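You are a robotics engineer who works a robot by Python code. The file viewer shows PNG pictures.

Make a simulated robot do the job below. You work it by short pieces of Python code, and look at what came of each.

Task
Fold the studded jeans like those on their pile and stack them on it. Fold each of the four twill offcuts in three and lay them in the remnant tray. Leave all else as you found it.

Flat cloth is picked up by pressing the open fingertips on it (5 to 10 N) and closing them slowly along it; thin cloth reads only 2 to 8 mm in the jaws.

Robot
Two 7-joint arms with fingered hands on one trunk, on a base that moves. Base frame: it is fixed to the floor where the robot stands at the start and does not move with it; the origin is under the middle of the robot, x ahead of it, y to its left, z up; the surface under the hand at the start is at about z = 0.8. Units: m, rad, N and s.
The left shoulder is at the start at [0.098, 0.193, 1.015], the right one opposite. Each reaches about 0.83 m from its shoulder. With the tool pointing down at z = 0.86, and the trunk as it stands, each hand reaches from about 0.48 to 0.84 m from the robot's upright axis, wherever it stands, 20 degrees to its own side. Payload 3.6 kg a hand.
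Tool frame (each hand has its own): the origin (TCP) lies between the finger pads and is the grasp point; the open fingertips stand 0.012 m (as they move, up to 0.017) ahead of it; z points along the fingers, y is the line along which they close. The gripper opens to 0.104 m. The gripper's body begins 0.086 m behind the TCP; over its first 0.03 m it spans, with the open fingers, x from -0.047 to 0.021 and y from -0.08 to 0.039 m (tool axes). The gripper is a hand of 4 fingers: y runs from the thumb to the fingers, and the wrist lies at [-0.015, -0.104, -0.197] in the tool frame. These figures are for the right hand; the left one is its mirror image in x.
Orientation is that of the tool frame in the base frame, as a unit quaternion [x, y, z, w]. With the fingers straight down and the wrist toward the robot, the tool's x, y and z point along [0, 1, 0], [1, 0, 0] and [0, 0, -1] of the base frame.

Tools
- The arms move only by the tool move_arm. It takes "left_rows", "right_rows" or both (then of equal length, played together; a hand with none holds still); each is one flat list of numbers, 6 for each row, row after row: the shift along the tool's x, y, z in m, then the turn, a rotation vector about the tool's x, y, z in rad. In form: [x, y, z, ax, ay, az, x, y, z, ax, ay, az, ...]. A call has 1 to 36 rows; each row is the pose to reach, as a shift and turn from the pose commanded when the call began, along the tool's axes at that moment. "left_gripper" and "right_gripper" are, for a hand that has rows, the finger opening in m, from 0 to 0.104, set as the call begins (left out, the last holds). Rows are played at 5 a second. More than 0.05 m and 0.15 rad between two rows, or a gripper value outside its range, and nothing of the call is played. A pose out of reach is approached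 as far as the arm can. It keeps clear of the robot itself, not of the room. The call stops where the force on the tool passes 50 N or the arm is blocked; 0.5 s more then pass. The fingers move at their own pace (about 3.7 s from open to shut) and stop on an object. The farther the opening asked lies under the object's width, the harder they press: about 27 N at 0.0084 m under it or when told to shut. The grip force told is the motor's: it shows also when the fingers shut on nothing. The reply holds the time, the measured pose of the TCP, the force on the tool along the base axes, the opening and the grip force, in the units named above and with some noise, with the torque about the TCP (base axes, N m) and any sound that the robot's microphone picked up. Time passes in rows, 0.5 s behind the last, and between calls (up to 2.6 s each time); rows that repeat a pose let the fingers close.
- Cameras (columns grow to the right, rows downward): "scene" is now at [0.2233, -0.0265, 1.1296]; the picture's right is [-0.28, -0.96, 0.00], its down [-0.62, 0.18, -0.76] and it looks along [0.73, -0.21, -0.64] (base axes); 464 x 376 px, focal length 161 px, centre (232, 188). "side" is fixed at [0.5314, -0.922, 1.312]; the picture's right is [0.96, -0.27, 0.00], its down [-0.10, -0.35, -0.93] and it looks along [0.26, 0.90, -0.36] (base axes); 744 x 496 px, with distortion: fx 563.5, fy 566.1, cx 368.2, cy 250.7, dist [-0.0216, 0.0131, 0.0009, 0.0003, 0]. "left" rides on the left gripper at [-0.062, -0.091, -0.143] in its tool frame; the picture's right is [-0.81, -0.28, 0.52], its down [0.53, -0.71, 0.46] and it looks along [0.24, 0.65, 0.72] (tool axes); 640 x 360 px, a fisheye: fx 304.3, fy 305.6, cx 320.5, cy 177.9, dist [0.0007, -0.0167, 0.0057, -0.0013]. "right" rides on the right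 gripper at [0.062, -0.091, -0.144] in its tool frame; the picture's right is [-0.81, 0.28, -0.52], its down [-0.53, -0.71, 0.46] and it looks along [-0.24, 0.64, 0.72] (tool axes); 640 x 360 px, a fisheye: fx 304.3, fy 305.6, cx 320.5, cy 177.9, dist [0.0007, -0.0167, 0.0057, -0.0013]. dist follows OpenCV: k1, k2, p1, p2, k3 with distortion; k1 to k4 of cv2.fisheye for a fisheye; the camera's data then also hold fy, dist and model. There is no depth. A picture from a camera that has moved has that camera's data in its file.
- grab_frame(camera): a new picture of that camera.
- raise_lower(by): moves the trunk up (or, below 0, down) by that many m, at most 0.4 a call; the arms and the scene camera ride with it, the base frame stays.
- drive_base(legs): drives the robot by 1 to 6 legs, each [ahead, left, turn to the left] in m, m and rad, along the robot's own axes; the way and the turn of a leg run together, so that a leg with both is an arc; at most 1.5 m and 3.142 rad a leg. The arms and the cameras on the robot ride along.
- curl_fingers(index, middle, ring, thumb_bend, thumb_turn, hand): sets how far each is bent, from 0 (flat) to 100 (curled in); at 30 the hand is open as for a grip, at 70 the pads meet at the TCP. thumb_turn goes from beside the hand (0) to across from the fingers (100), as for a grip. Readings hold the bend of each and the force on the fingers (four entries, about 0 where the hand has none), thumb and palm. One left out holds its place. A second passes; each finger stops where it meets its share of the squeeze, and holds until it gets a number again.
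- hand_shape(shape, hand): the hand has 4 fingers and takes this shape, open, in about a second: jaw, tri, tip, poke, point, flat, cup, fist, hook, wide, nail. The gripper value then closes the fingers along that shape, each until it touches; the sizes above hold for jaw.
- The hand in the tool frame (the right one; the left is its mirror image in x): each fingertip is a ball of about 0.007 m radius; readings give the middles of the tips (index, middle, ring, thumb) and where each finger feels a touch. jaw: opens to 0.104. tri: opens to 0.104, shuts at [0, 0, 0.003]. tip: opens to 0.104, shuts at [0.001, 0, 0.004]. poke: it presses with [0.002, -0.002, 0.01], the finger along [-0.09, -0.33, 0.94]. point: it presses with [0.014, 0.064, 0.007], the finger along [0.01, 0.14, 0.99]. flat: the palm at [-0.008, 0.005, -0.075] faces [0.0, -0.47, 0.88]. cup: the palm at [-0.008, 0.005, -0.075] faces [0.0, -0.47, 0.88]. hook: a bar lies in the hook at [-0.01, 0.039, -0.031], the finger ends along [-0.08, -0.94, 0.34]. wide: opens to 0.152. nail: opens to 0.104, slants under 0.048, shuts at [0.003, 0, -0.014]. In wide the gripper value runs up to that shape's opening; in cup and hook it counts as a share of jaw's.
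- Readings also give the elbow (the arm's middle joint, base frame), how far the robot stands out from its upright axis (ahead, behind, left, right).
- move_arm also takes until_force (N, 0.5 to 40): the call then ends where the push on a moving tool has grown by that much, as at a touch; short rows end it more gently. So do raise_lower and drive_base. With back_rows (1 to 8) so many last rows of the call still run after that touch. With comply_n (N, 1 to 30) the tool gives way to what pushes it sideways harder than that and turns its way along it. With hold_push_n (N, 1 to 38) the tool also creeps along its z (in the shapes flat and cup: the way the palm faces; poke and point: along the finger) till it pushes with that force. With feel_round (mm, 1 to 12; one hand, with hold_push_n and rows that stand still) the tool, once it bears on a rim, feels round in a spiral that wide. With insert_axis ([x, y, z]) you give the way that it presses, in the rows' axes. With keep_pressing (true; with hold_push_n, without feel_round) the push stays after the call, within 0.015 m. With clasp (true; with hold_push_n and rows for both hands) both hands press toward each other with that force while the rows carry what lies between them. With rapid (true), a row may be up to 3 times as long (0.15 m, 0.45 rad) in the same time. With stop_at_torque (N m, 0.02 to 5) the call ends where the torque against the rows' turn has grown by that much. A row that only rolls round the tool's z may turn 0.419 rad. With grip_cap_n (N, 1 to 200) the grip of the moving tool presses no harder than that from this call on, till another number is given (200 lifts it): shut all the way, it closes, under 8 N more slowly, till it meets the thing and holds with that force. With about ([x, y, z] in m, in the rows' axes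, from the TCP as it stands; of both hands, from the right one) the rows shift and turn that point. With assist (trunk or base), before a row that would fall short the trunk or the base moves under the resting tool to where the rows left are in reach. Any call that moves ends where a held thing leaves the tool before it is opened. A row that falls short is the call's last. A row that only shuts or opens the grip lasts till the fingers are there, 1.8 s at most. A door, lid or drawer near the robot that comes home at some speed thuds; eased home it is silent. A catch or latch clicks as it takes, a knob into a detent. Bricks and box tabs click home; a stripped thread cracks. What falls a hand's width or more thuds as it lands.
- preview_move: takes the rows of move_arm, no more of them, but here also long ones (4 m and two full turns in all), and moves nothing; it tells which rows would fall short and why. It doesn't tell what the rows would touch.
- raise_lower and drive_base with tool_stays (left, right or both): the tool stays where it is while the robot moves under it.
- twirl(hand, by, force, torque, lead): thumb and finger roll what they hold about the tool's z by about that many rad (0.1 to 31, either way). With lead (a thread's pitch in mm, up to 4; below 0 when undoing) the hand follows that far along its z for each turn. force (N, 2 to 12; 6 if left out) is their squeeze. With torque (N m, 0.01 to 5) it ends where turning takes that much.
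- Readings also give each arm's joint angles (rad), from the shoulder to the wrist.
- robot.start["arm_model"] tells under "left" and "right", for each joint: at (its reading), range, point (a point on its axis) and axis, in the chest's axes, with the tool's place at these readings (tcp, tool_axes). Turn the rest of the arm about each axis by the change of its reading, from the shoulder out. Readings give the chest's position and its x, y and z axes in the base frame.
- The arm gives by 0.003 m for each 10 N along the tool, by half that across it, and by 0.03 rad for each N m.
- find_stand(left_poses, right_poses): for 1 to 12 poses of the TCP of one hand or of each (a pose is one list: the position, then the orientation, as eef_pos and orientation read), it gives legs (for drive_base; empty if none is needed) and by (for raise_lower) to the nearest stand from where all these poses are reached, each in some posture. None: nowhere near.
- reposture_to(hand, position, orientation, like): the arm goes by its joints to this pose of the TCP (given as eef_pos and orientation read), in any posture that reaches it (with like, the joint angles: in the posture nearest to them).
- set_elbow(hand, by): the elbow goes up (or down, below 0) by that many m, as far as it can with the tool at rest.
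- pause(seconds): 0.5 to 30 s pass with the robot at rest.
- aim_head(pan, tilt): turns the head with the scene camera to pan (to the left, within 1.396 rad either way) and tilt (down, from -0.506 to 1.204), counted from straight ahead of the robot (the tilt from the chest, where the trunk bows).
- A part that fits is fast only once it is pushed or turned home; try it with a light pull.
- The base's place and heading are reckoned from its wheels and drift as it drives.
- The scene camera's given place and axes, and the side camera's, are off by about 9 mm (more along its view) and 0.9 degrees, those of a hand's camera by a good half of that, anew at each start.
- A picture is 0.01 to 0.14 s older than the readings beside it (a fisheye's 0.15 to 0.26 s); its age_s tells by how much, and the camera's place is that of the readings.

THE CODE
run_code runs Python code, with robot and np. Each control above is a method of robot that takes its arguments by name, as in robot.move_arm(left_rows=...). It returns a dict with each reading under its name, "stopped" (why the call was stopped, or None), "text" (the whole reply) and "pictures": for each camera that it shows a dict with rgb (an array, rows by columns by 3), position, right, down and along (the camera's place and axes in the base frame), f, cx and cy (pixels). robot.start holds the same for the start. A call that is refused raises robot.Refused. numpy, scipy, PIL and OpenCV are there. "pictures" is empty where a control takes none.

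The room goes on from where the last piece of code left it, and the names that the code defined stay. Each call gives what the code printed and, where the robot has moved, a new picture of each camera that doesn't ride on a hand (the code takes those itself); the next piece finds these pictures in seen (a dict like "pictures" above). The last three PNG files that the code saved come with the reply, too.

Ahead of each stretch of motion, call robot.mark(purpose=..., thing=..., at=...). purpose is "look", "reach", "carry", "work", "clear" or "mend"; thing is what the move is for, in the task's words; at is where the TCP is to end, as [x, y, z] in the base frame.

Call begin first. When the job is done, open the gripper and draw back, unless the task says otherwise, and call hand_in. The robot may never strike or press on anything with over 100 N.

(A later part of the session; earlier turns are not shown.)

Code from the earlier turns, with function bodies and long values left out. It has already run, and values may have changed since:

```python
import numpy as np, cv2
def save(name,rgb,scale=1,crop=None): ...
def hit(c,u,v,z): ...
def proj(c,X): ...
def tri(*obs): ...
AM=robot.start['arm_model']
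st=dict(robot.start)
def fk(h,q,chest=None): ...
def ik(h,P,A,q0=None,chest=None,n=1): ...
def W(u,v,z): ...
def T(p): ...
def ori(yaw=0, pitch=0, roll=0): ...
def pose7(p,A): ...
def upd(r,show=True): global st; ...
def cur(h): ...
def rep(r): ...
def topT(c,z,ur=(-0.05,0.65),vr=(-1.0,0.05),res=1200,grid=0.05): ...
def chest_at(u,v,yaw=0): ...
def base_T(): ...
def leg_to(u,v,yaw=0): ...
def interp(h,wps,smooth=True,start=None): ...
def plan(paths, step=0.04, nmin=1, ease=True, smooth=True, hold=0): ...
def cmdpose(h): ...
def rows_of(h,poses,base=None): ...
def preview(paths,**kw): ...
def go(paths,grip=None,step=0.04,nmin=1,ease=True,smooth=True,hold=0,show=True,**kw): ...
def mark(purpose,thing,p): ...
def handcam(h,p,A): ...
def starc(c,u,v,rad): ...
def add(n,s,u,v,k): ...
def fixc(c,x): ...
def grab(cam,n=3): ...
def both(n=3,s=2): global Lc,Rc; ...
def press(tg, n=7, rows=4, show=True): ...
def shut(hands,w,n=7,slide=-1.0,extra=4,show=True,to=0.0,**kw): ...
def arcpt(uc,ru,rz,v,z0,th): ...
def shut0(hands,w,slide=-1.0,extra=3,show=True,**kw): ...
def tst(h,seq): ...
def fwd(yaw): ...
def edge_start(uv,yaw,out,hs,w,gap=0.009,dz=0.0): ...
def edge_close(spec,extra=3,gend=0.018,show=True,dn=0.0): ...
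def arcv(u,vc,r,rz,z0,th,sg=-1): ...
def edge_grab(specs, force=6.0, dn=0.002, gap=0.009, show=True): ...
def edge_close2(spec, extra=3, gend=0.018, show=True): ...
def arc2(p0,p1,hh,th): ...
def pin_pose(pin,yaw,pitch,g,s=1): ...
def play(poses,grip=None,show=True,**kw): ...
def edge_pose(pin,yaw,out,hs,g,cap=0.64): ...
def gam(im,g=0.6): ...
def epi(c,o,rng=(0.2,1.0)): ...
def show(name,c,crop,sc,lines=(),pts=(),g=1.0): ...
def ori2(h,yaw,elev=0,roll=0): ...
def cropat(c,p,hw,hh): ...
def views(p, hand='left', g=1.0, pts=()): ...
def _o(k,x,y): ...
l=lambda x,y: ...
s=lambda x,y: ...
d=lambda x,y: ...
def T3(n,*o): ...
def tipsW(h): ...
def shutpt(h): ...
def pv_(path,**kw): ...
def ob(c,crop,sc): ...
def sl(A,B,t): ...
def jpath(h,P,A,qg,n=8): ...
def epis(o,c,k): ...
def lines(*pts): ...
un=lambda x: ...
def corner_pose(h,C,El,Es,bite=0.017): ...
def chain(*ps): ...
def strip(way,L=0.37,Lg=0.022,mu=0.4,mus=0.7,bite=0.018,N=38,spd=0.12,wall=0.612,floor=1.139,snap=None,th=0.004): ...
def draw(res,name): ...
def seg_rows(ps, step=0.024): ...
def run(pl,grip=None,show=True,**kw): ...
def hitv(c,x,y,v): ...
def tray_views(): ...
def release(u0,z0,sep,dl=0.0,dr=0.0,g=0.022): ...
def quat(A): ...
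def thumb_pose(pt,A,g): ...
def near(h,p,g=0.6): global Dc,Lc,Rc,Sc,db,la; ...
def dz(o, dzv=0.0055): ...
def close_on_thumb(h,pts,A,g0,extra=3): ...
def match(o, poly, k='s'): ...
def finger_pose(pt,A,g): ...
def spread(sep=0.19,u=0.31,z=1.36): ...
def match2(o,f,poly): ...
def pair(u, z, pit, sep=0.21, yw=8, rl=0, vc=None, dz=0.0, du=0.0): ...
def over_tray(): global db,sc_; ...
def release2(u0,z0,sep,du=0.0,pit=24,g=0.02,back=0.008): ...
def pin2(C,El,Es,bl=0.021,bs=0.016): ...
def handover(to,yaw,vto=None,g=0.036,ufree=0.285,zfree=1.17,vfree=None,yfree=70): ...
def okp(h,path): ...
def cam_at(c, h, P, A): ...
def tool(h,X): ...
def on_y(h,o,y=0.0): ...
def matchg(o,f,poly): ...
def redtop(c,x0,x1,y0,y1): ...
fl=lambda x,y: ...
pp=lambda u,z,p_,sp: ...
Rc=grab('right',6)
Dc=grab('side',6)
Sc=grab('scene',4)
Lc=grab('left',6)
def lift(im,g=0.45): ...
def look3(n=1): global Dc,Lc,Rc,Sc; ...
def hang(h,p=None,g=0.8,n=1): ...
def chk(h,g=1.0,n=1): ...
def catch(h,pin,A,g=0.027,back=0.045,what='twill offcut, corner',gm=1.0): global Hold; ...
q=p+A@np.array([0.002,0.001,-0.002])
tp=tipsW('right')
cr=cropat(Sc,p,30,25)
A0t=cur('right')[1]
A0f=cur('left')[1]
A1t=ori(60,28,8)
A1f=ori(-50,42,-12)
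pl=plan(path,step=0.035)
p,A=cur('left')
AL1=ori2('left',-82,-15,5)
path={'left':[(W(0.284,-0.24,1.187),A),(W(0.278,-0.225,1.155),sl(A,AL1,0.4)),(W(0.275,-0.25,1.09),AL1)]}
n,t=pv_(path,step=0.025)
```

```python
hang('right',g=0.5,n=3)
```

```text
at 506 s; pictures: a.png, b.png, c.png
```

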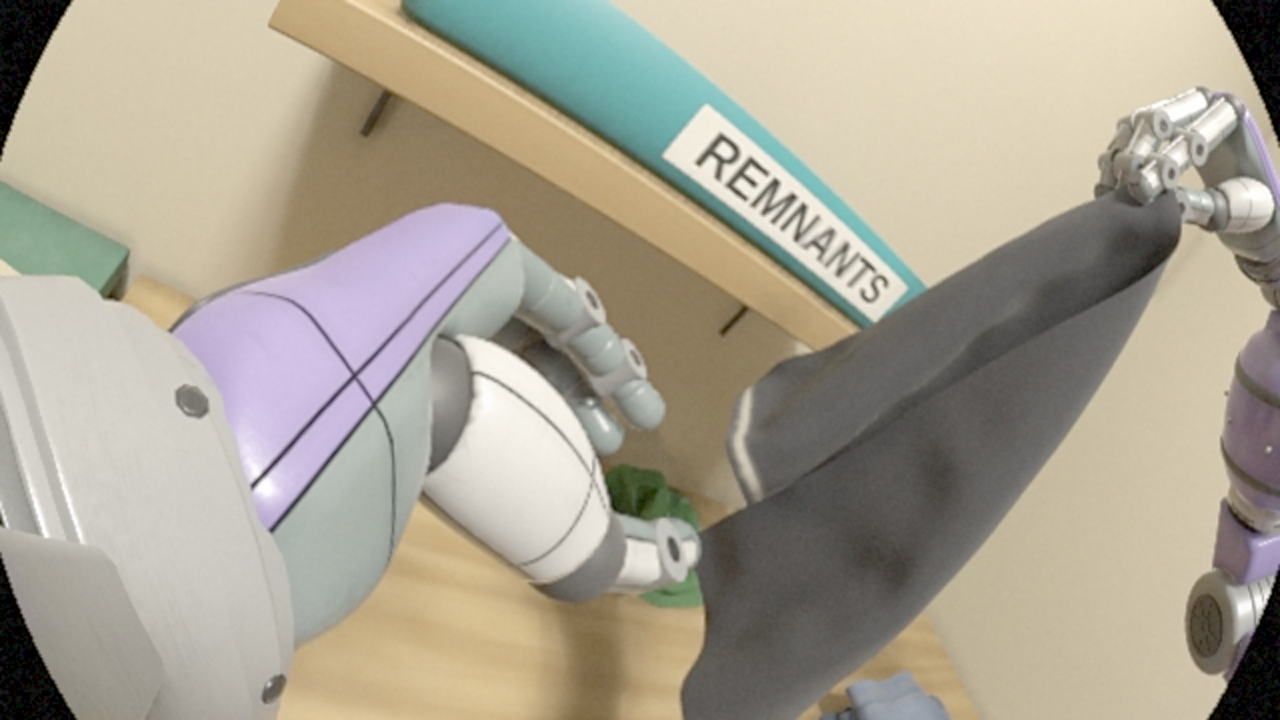

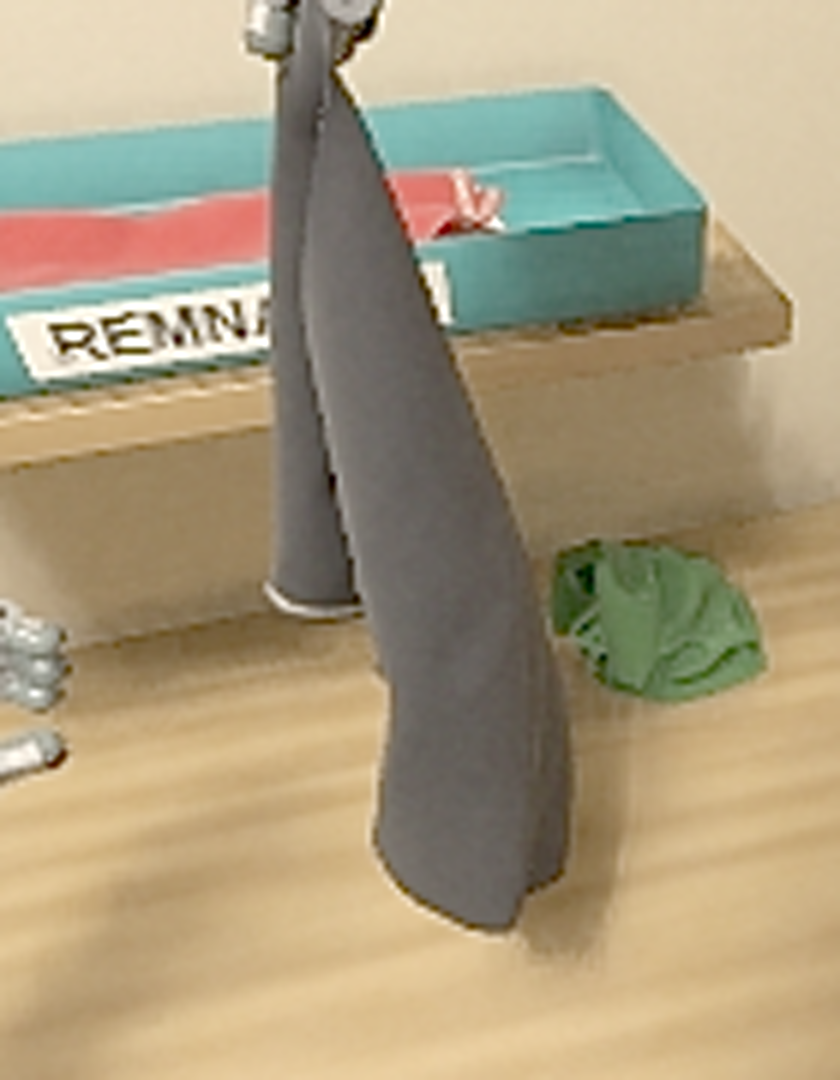

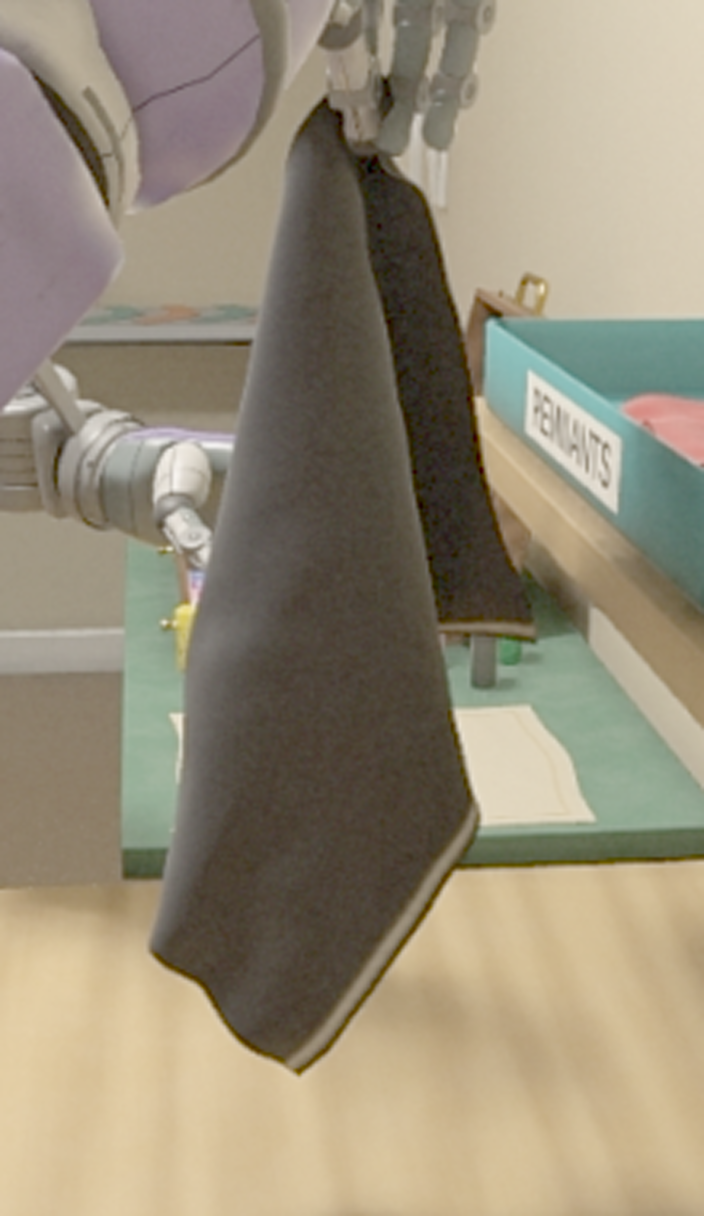

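```python
S1=T3('S1',l(748,388),d(535,640)); S2=T3('S2',s(565,880),d(298,1075))
e=match(l(728,445),[(265,590),(290,615),(355,612)]); e2=match(l(750,505),[(265,590),(290,615),(355,612)])
print('S1 off',(T(S1)-T(cur('right')[0])).round(3))
for tgt in [(110,28,8),(125,28,8),(140,28,8),(130,25,-5),(145,20,-10)]:
    print(tgt,okp('right',[(W(0.295,-0.43,1.30),ori(*tgt))]))
mark('reach','twill offcut (black), striped corner',cur('left')[0])
r=upd(robot.set_elbow(hand='left',by=-0.18))
```

```text
S1 [ 0.388 -0.378  1.077] [0.0004, 0.0004]
S2 [ 0.269 -0.437  0.894] [0.0085, 0.0085]
[ 0.325 -0.33   1.076] 0.0012 [265. 590.]
[ 0.318 -0.364  1.056] 0.0012 [354. 612.]
S1 off [ 0.083  0.022 -0.222]
(110, 28, 8) ok
(125, 28, 8) ok
(140, 28, 8) right hand would fall short: row 14, 15, 16 (row 14: joint 5, 6 at its end (1 is at the shoulder); short by 0.003 m and 0.122 rad; no clear posture re
(130, 25, -5) ok
(145, 20, -10) ok
t 506.8 stopped: None
  left uvz [ 0.274 -0.25   1.09 ] F [-2.8, 3.8, 2.9] w 0.0326 g 0.1 q [0.92, 1.35, -0.95, 2.21, 2.52, 0.05, 0.02] elb [-0.06  0.12  1.18]
  right uvz [ 0.305 -0.4    1.3  ] F [0.1, -0.3, -0.4] w 0.0 g 27.0 q [1.79, 0.75, -0.8, 1.82, 1.76, -1.11, 0.05] elb [ 0.12 -0.76  1.24]
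   ['left hand out of reach, approached as far as the arm can: row 1']
at 507 s; pictures: scene, side
```

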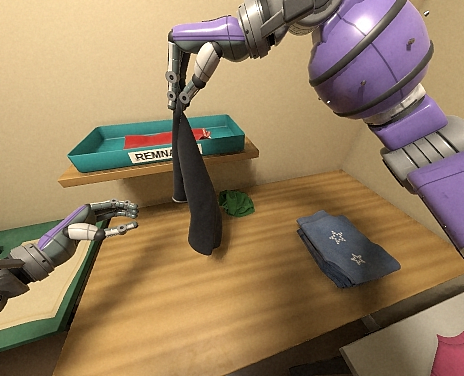

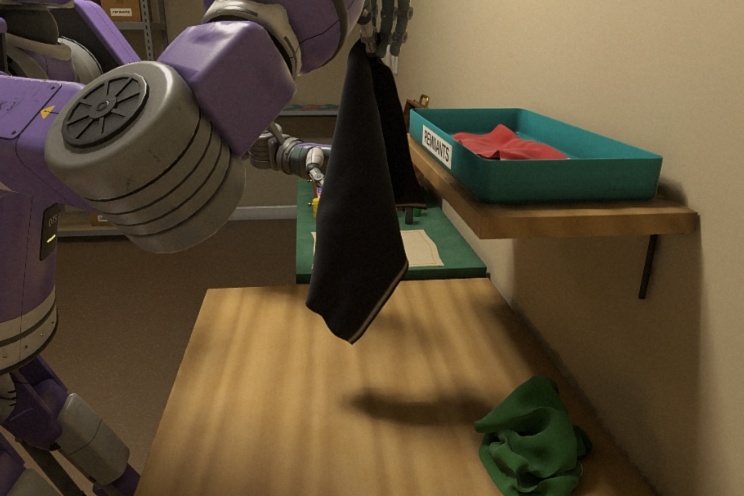

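```python
print(np.round(AM['left']['range'],2).tolist()); print(r['text'])
for P,o in [((0.275,-0.25,1.09),(-82,-15,5)),((0.29,-0.28,1.10),(-100,-15,5)),((0.30,-0.30,1.10),(-110,-15,0)),((0.29,-0.26,1.09),(-95,0,0)),((0.30,-0.33,1.10),(-115,-10,0))]:
    print(P,o,pv_({'left':[(W(*P)+1e-4,ori2('left',*o))]},step=0.03))
```

```text
[[-1.15, 2.97], [-0.4, 2.57], [-2.57, 2.57], [0.03, 2.51], [-2.86, 2.86], [-2.01, 2.01], [-3.0, 3.0]]
time: 506.8
left_eef_pos: [0.7306, -0.0588, 1.0897]
left_orientation: [0.593, 0.529, -0.416, 0.442]
left_ft_force: [-2.8, 3.8, 2.9]
left_wrist_torque: [0.39, 0.14, 0.19]
left_width: 0.0326
left_finger_force: 0.1
left_shape: jaw
left_bend: [58.0, 58.0, 58.0, 58.0, 100.0]
left_finger forces: [0.0, 0.0, 0.0, 0.1, 0.0, 0.0]
left_fingertips: [[-0.0058, 0.0222, 0.0037], [0.0104, 0.024, 0.0033], [0.0278, 0.0242, 0.0001], [-0.0005, -0.024, 0.0033]]
left_joint angles: [0.916, 1.346, -0.949, 2.213, 2.519, 0.049, 0.023]
left_elbow: [0.456, 0.361, 1.179]
left hand out of reach, approached as far as the arm can: row 1
right_eef_pos: [0.7364, -0.2118, 1.2995]
right_orientation: [0.309, 0.917, 0.252, 0.017]
right_ft_force: [0.1, -0.3, -0.4]
right_wrist_torque: [0.07, 0.05, 0.01]
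right_width: 0.0
right_finger_force: 27.0
right_shape: jaw
right_bend: [65.0, 72.0, 72.0, 70.0, 100.0]
right_finger forces: [0.0, 0.0, 0.1, 0.0, 0.0, 0.0]
right_fingertips: [[0.0073, 0.0079, 0.0066], [-0.0102, -0.0019, 0.0039], [-0.0275, -0.0001, 0.0003], [0.0023, -0.0014, 0.0029]]
right_joint angles: [1.792, 0.752, -0.805, 1.824, 1.761, -1.11, 0.049]
right_elbow: [0.493, -0.538, 1.237]
trunk travel left (down, up): [-0.474, 0.062]
robot x, y, heading: [0.2635, -0.107, -0.156]
stands out: [0.53, 0.26, 0.56, 0.47]
chest position: [0.2967, -0.1108, 1.2545]
chest axes: [[0.9286, -0.1481, -0.3403], [0.1575, 0.9875, 0.0], [0.3361, -0.0536, 0.9403]]
head pan, tilt: [-0.283, 0.7]
(0.275, -0.25, 1.09) (-82, -15, 5) (1, 'every row is in reach')
(0.29, -0.28, 1.1) (-100, -15, 5) (4, 'every row is in reach')
(0.3, -0.3, 1.1) (-110, -15, 0) (6, 'every row is in reach')
(0.29, -0.26, 1.09) (-95, 0, 0) (4, 'every row is in reach')
(0.3, -0.33, 1.1) (-115, -10, 0) (7, 'every row is in reach')
at 507 s; pictures: scene, side
```

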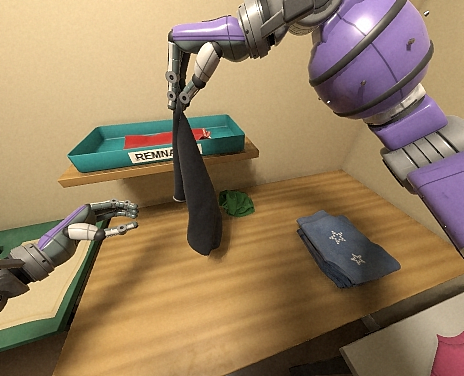

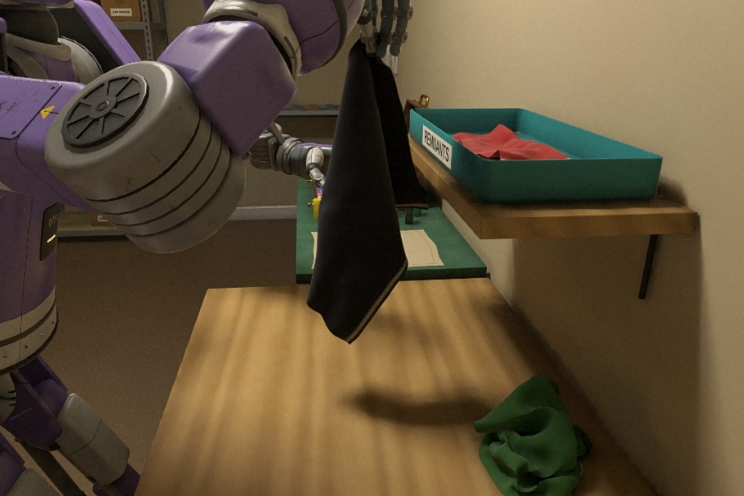

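```python
look3(3)
show('a.png',Lc,(340,150,460,280),8,g=0.45); la=ob(Lc,(340,150),8)
show('b.png',Dc,(280,150,450,350),6,g=0.4); db=ob(Dc,(280,150),6)
show('c.png',Rc,(0,0,640,360),2,g=0.45); ra=ob(Rc,(0,0),2)
```

```text
at 507 s; pictures: a.png, b.png, c.png
```

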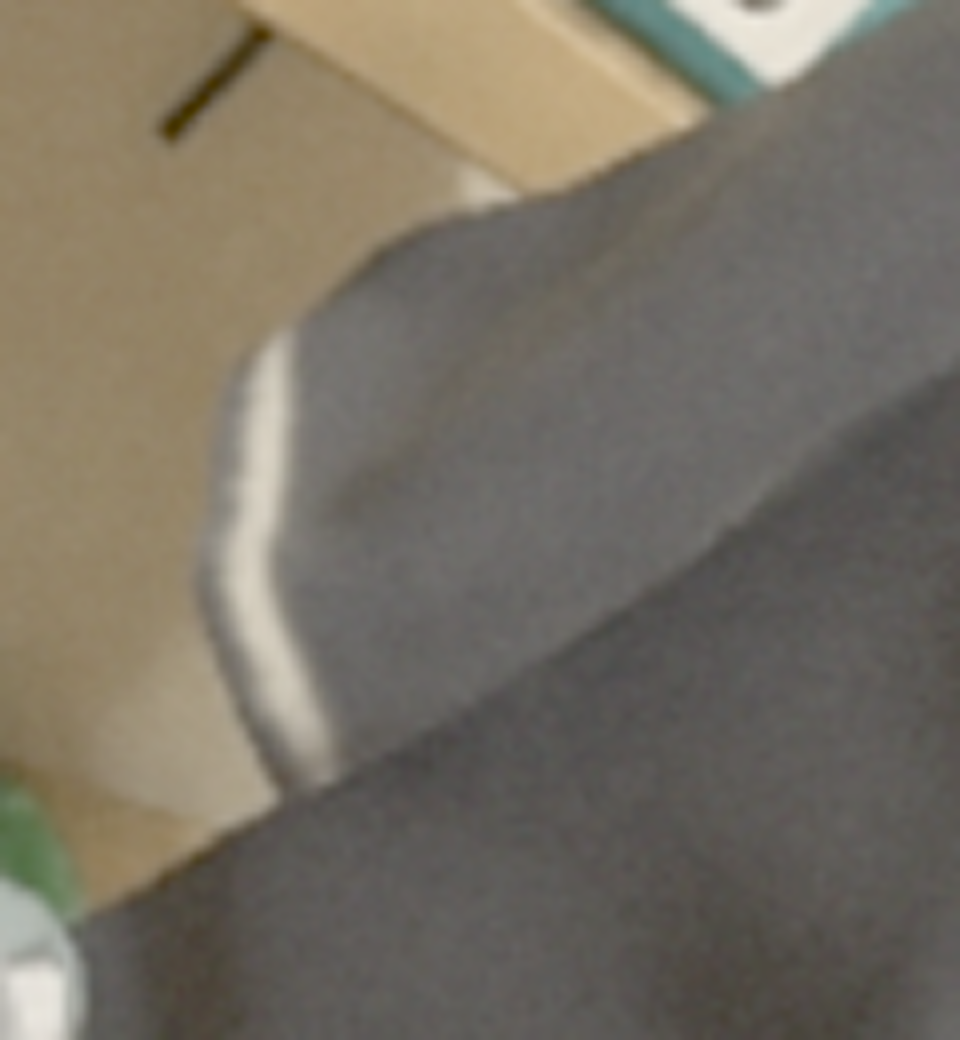

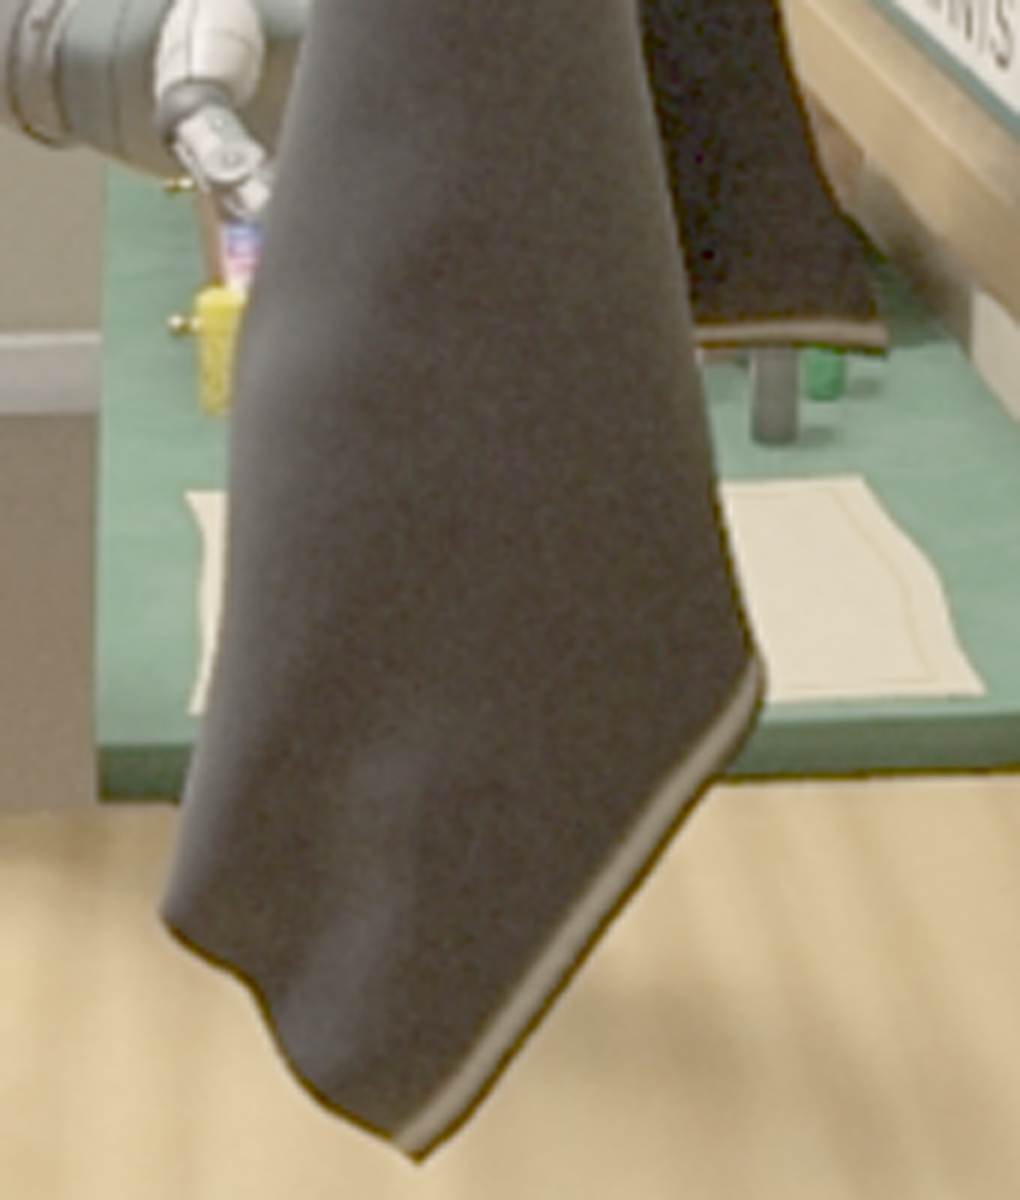

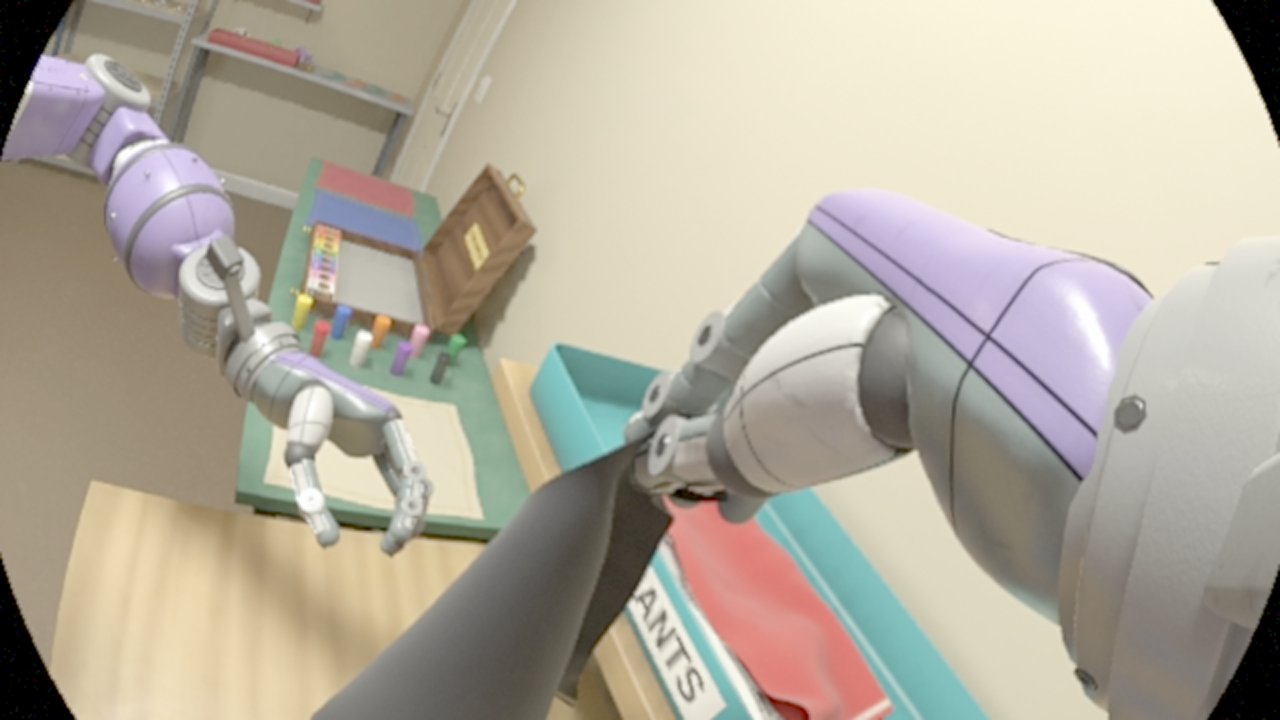

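```python
T3('S1',ra(575,705),db(888,352))
AL1=ori2('left',-92,30,0)
path={'right':[(W(0.33,-0.40,1.44),ori(-12,30,8))],'left':[(W(0.285,-0.29,1.015),AL1)]}
n,t=pv_(path,step=0.03,nmin=14); print(n,t)
if 'every row' in t:
    mark('reach','twill offcut (black), striped corner',path['left'][-1][0]); go(path,step=0.03,nmin=14)
```

```text
S1 [ 0.394 -0.372  1.076] [0.0003, 0.0003]
14 every row is in reach
t 510.7 stopped: None
  left uvz [ 0.285 -0.291  1.016] F [-5.0, 4.8, 5.7] w 0.0326 g 0.0 q [0.35, 0.29, -0.15, 1.56, 2.47, -0.87, -0.13] elb [-0.1  -0.09  0.95]
  right uvz [ 0.33  -0.4    1.441] F [-0.1, 0.4, -0.1] w 0.0 g 27.1 q [2.49, 0.39, -1.2, 1.72, 0.99, -1.83, 1.33] elb [ 0.12 -0.66  1.42]
   ["left joints allow a turn about the tool's z of: [1.396, -2.618]", "right joints allow a turn about the tool's z of: [1.222, -2.443]"]
  err right [-0.0005  0.      0.0006] 0.012
  err left [-0.0002 -0.0006  0.0006] 0.005
at 511 s; pictures: scene, side
```

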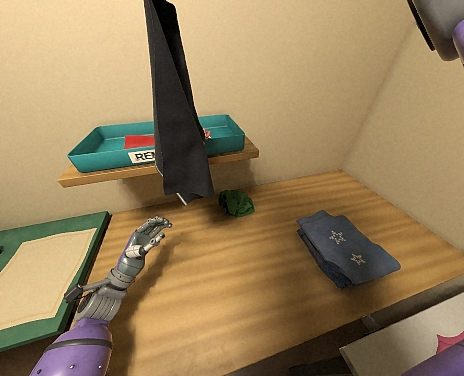

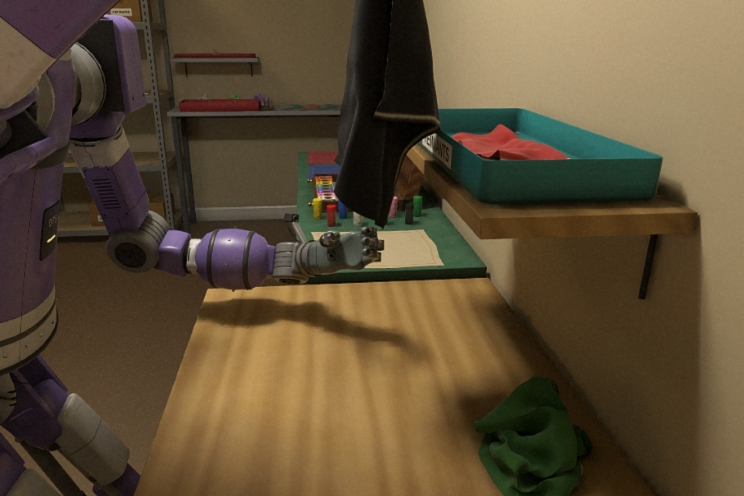

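```python
hang('right',p=W(0.3,-0.38,1.13),g=0.5,n=3)
```

```text
at 513 s; pictures: a.png, b.png, c.png
```

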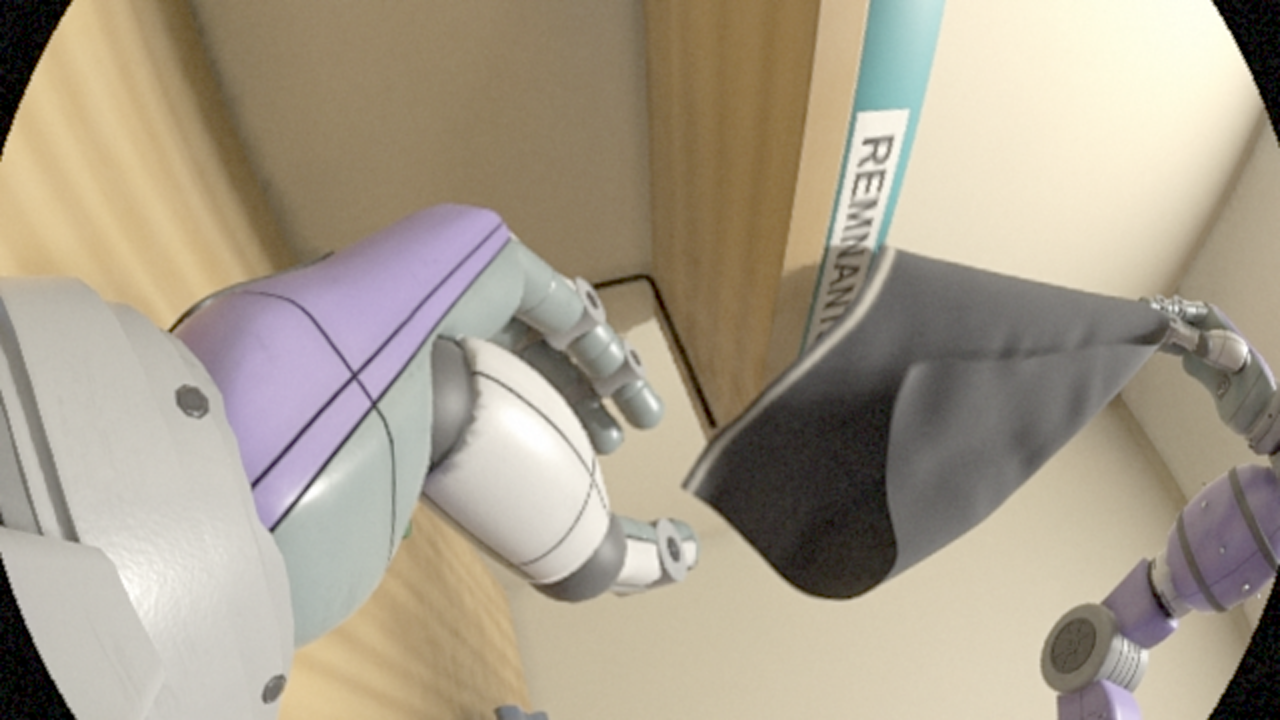

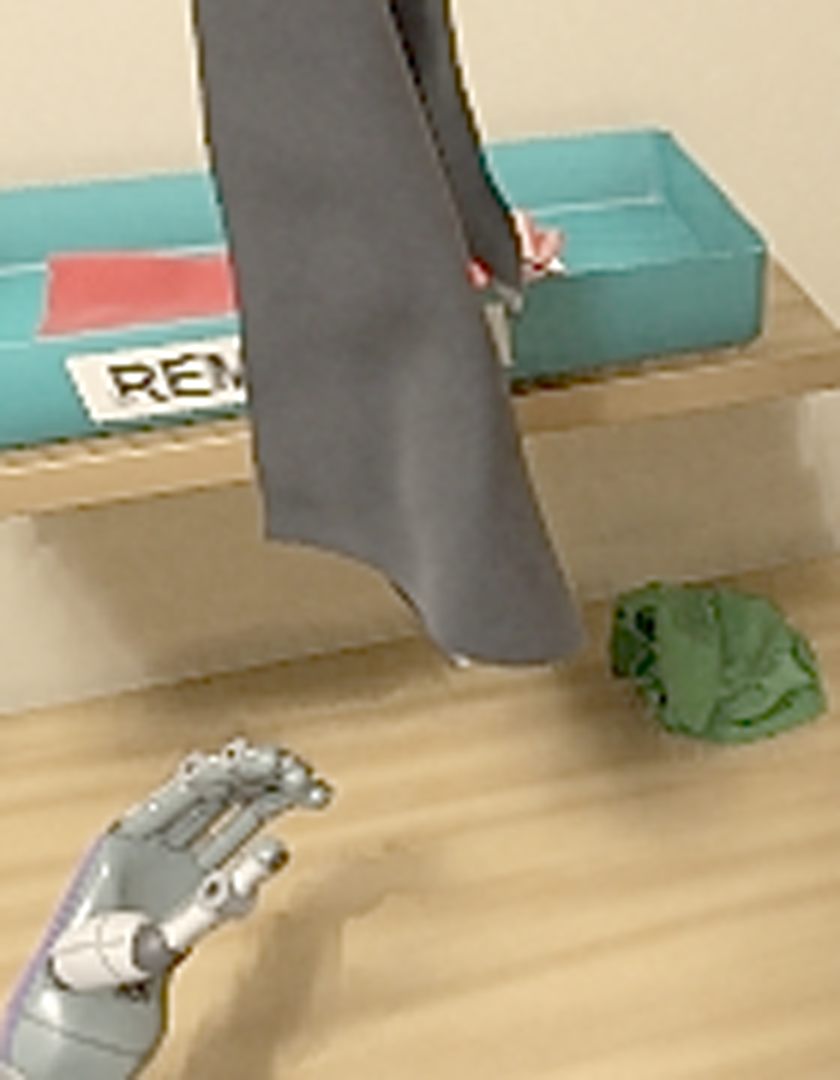

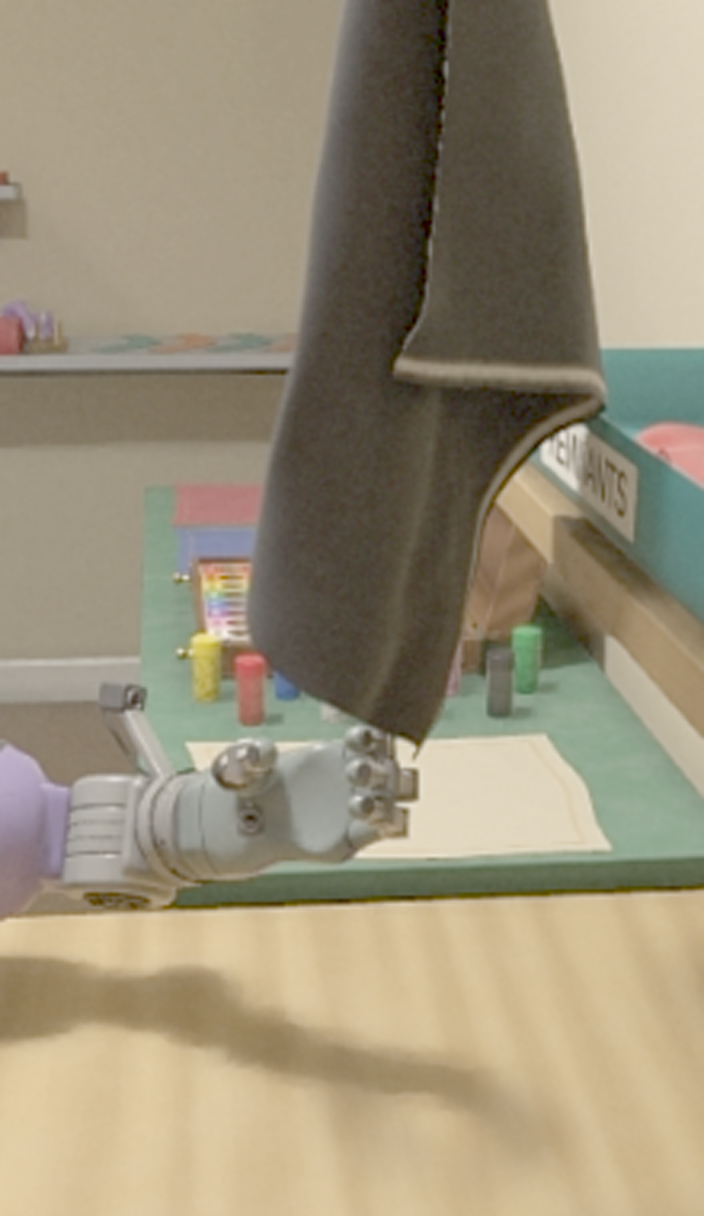

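```python
S1=T3('S1',d(397,375),s(520,302)); S2=T3('S2',l(682,488),d(415,752),s(462,665)); P2=T3('P2',l(910,365),s(265,540)); FF=T3('far fold',l(882,250),d(605,405))
NF=T3('near fold',l(835,598),d(252,640))
e=match(d(500,385),[(520,302),(500,290),(470,280)]);
for tgt in [(-60,0,15),(-60,10,15),(-75,0,15),(-75,-10,15),(-90,-10,15)]:
    print(tgt,[okp('right',[(W(0.32,-0.42,z),ori(*tgt))])[:60] for z in (1.33,1.37,1.41)])
for P,o in [((0.27,-0.30,1.13),(-70,0,0)),((0.265,-0.32,1.13),(-60,0,0)),((0.27,-0.33,1.13),(-60,-10,0))]:
    print(P,o,okp('left',[(W(*P),ori2('left',*o))]))
```

```text
S1 [ 0.313 -0.431  1.216] [0.0021, 0.0021]
S2 [ 0.323 -0.385  1.043] [0.0033, 0.0042, 0.0022]
P2 [ 0.311 -0.322  1.138] [0.0015, 0.0015]
far fold [ 0.411 -0.355  1.192] [0.0033, 0.0033]
near fold [ 0.254 -0.429  1.108] [0.0023, 0.0023]
[ 0.354 -0.422  1.208] 0.0 [486. 285.]
(-60, 0, 15) ['ok', 'ok', 'ok']
(-60, 10, 15) ['ok', 'ok', 'ok']
(-75, 0, 15) ['ok', 'ok', 'ok']
(-75, -10, 15) ['ok', 'ok', 'ok']
(-90, -10, 15) ['ok', 'ok', 'right hand would fall short: row 17 (row 17: the arm would m']
(0.27, -0.3, 1.13) (-70, 0, 0) ok
(0.265, -0.32, 1.13) (-60, 0, 0) ok
(0.27, -0.33, 1.13) (-60, -10, 0) left hand would fall short: row 10 (row 10: joint 4, 5 at its end (1 is at the shoulder); short by 0.007 m and 0.052 rad; the last pose is in reach wi
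at 514 s; pictures: scene, side
```

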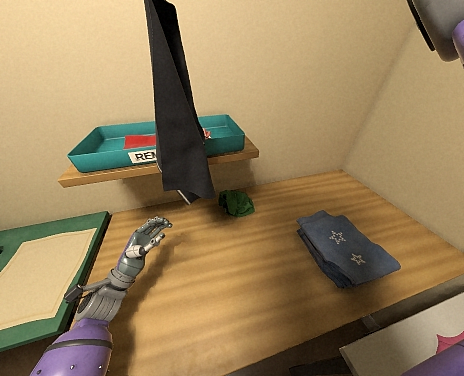

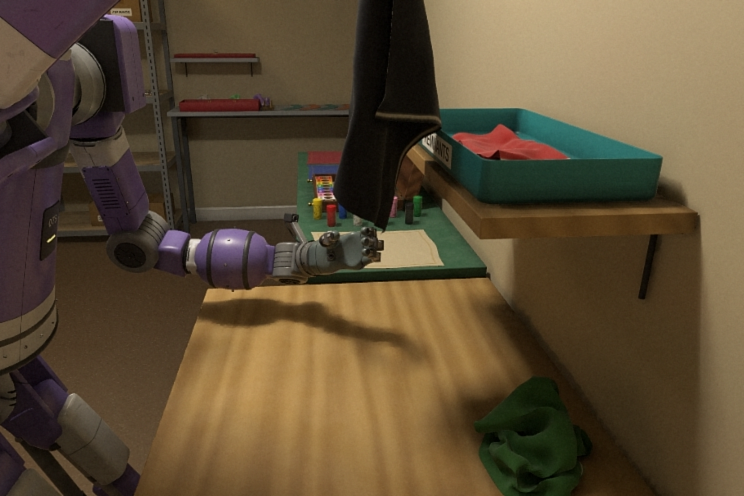

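```python
path={'right':[(W(0.318,-0.405,1.425),ori(-42,14,12)),(W(0.312,-0.41,1.405),ori(-74,-5,13))]}
n,t=pv_(path,step=0.03,nmin=14); print(n,t)
if 'every row' in t:
    mark('work','twill offcut (black), turn its corner to the left hand',path['right'][-1][0]); go(path,step=0.03,nmin=14)
```

```text
14 every row is in reach
t 517.0 stopped: None
  left uvz [ 0.285 -0.291  1.015] F [-4.8, 4.8, 5.8] w 0.0326 g 0.2 q [0.35, 0.29, -0.15, 1.56, 2.47, -0.87, -0.13] elb [-0.1  -0.09  0.95]
  right uvz [ 0.312 -0.41   1.405] F [-3.0, 0.1, -1.5] w 0.0 g 26.9 q [2.87, 0.06, -1.9, 1.03, 1.9, -2.01, 2.11] elb [ 0.06 -0.55  1.5 ]
   ["right joints allow a turn about the tool's z of: [0.0, -3.491]"]
  err right [-0.0004 -0.0002  0.0002] 0.008
at 517 s; pictures: scene, side
```

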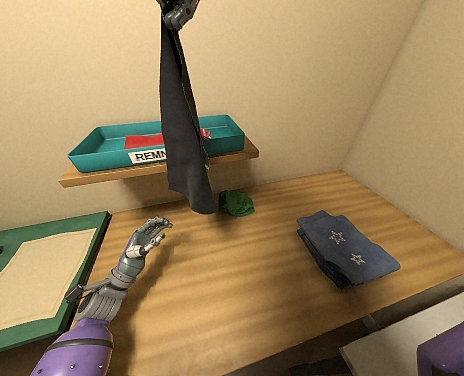

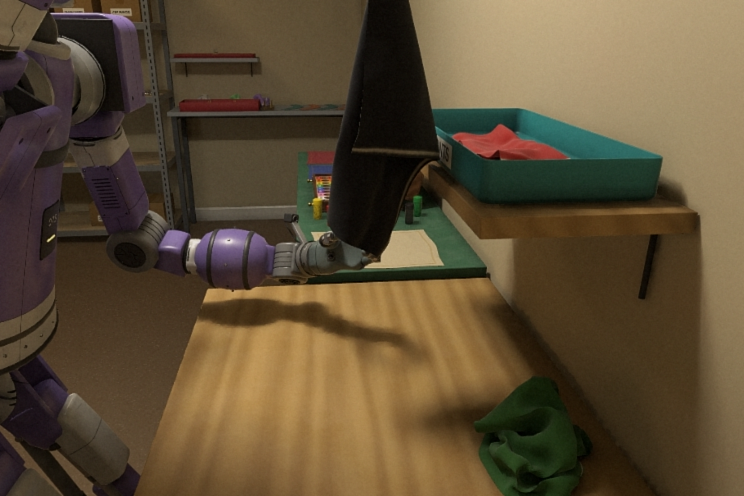

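```python
hang('right',p=W(0.3,-0.38,1.11),g=0.5,n=3)
```

```text
at 519 s; pictures: a.png, b.png, c.png
```

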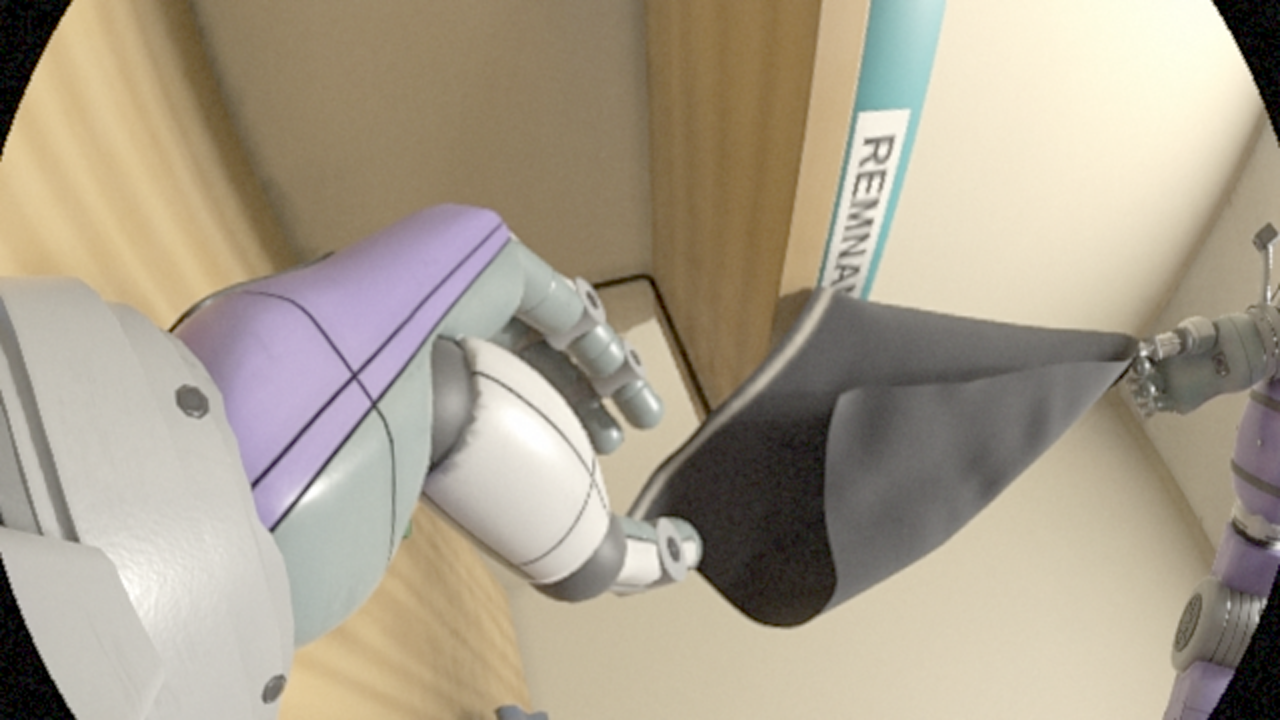

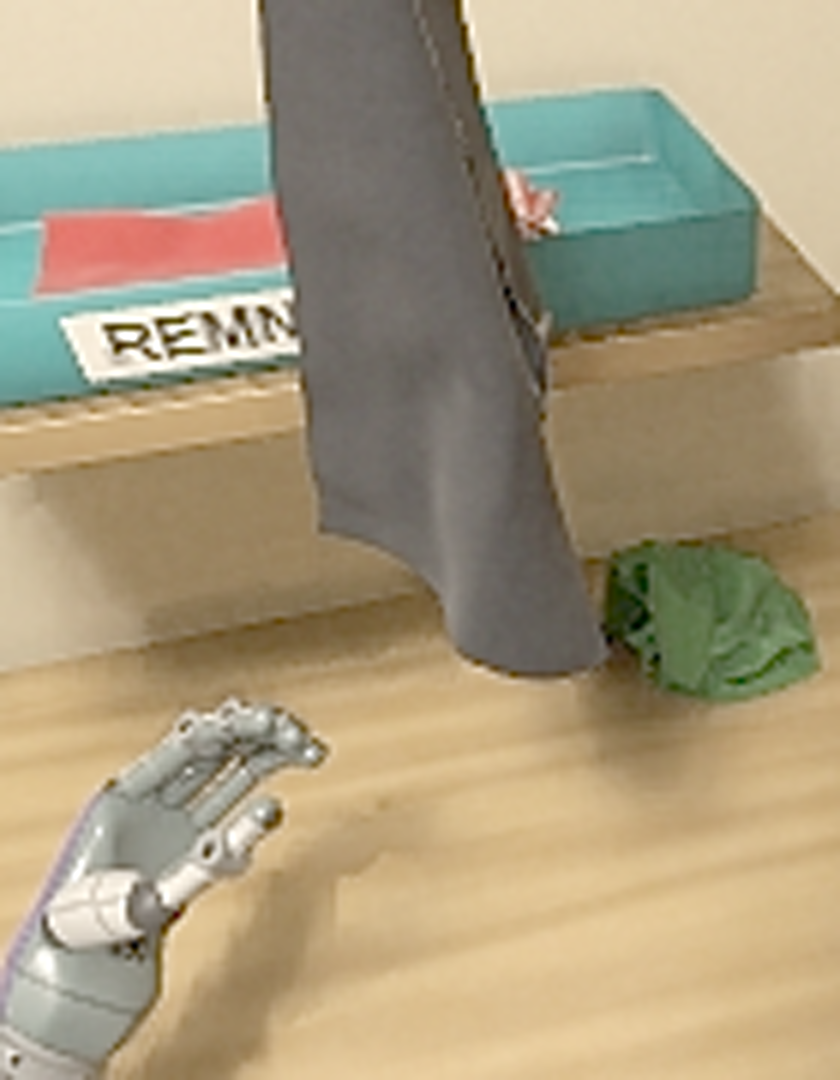

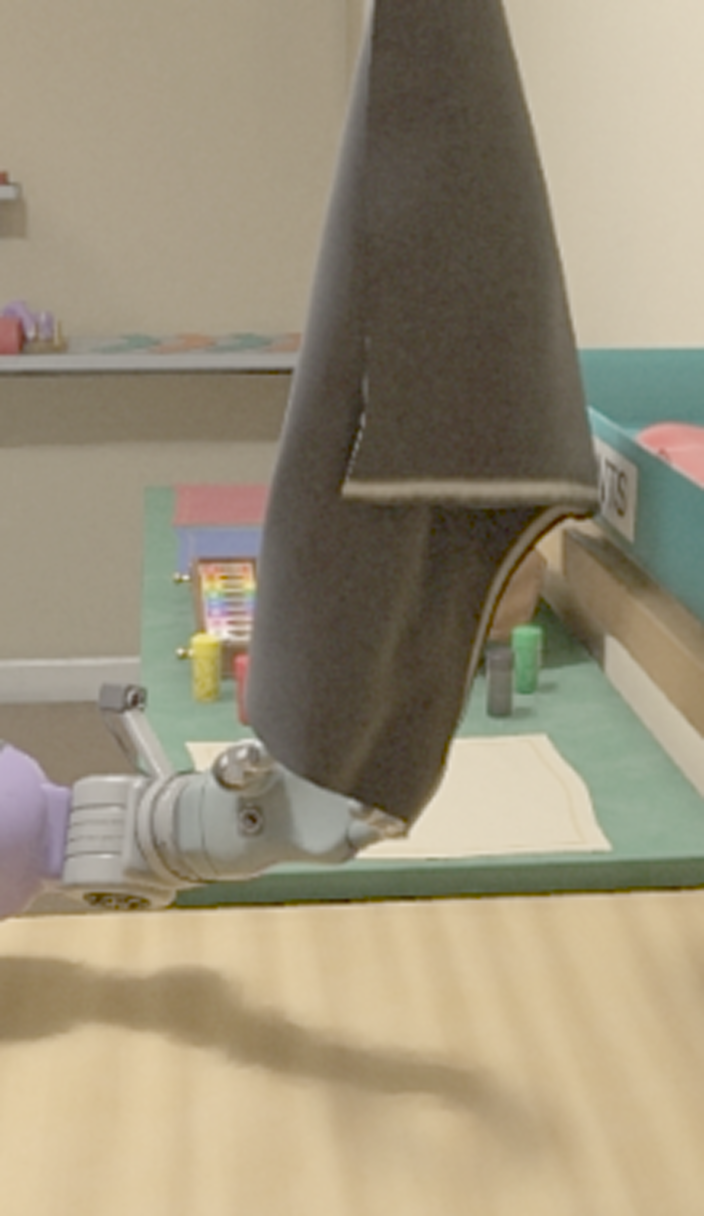

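```python
FF=T3('far fold',l(822,289),d(598,512)); S1=T3('S1',d(343,497),s(545,392)); P2=T3('P2',l(838,397),s(320,530)); NF=T3('near fold',l(780,627),d(250,725))
for uu in (0.27,0.28):
    for tgt in [(-74,-5,13),(-60,0,13),(-50,5,13)]:
        print(uu,tgt,okp('right',[(W(uu,-0.41,1.40),ori(*tgt))])[:100])
show('a.png',Dc,(400,120,480,200),12,g=0.5); show('b.png',Lc,(370,110,460,190),12,g=0.6)
```

```text
far fold [ 0.406 -0.371  1.15 ] [0.0044, 0.0044]
S1 [ 0.292 -0.434  1.171] [0.004, 0.004]
P2 [ 0.318 -0.339  1.111] [0.0006, 0.0006]
near fold [ 0.252 -0.431  1.074] [0.0008, 0.0008]
0.27 (-74, -5, 13) ok
0.27 (-60, 0, 13) ok
0.27 (-50, 5, 13) ok
0.28 (-74, -5, 13) ok
0.28 (-60, 0, 13) ok
0.28 (-50, 5, 13) ok
at 519 s; pictures: scene, side, a.png, b.png
```

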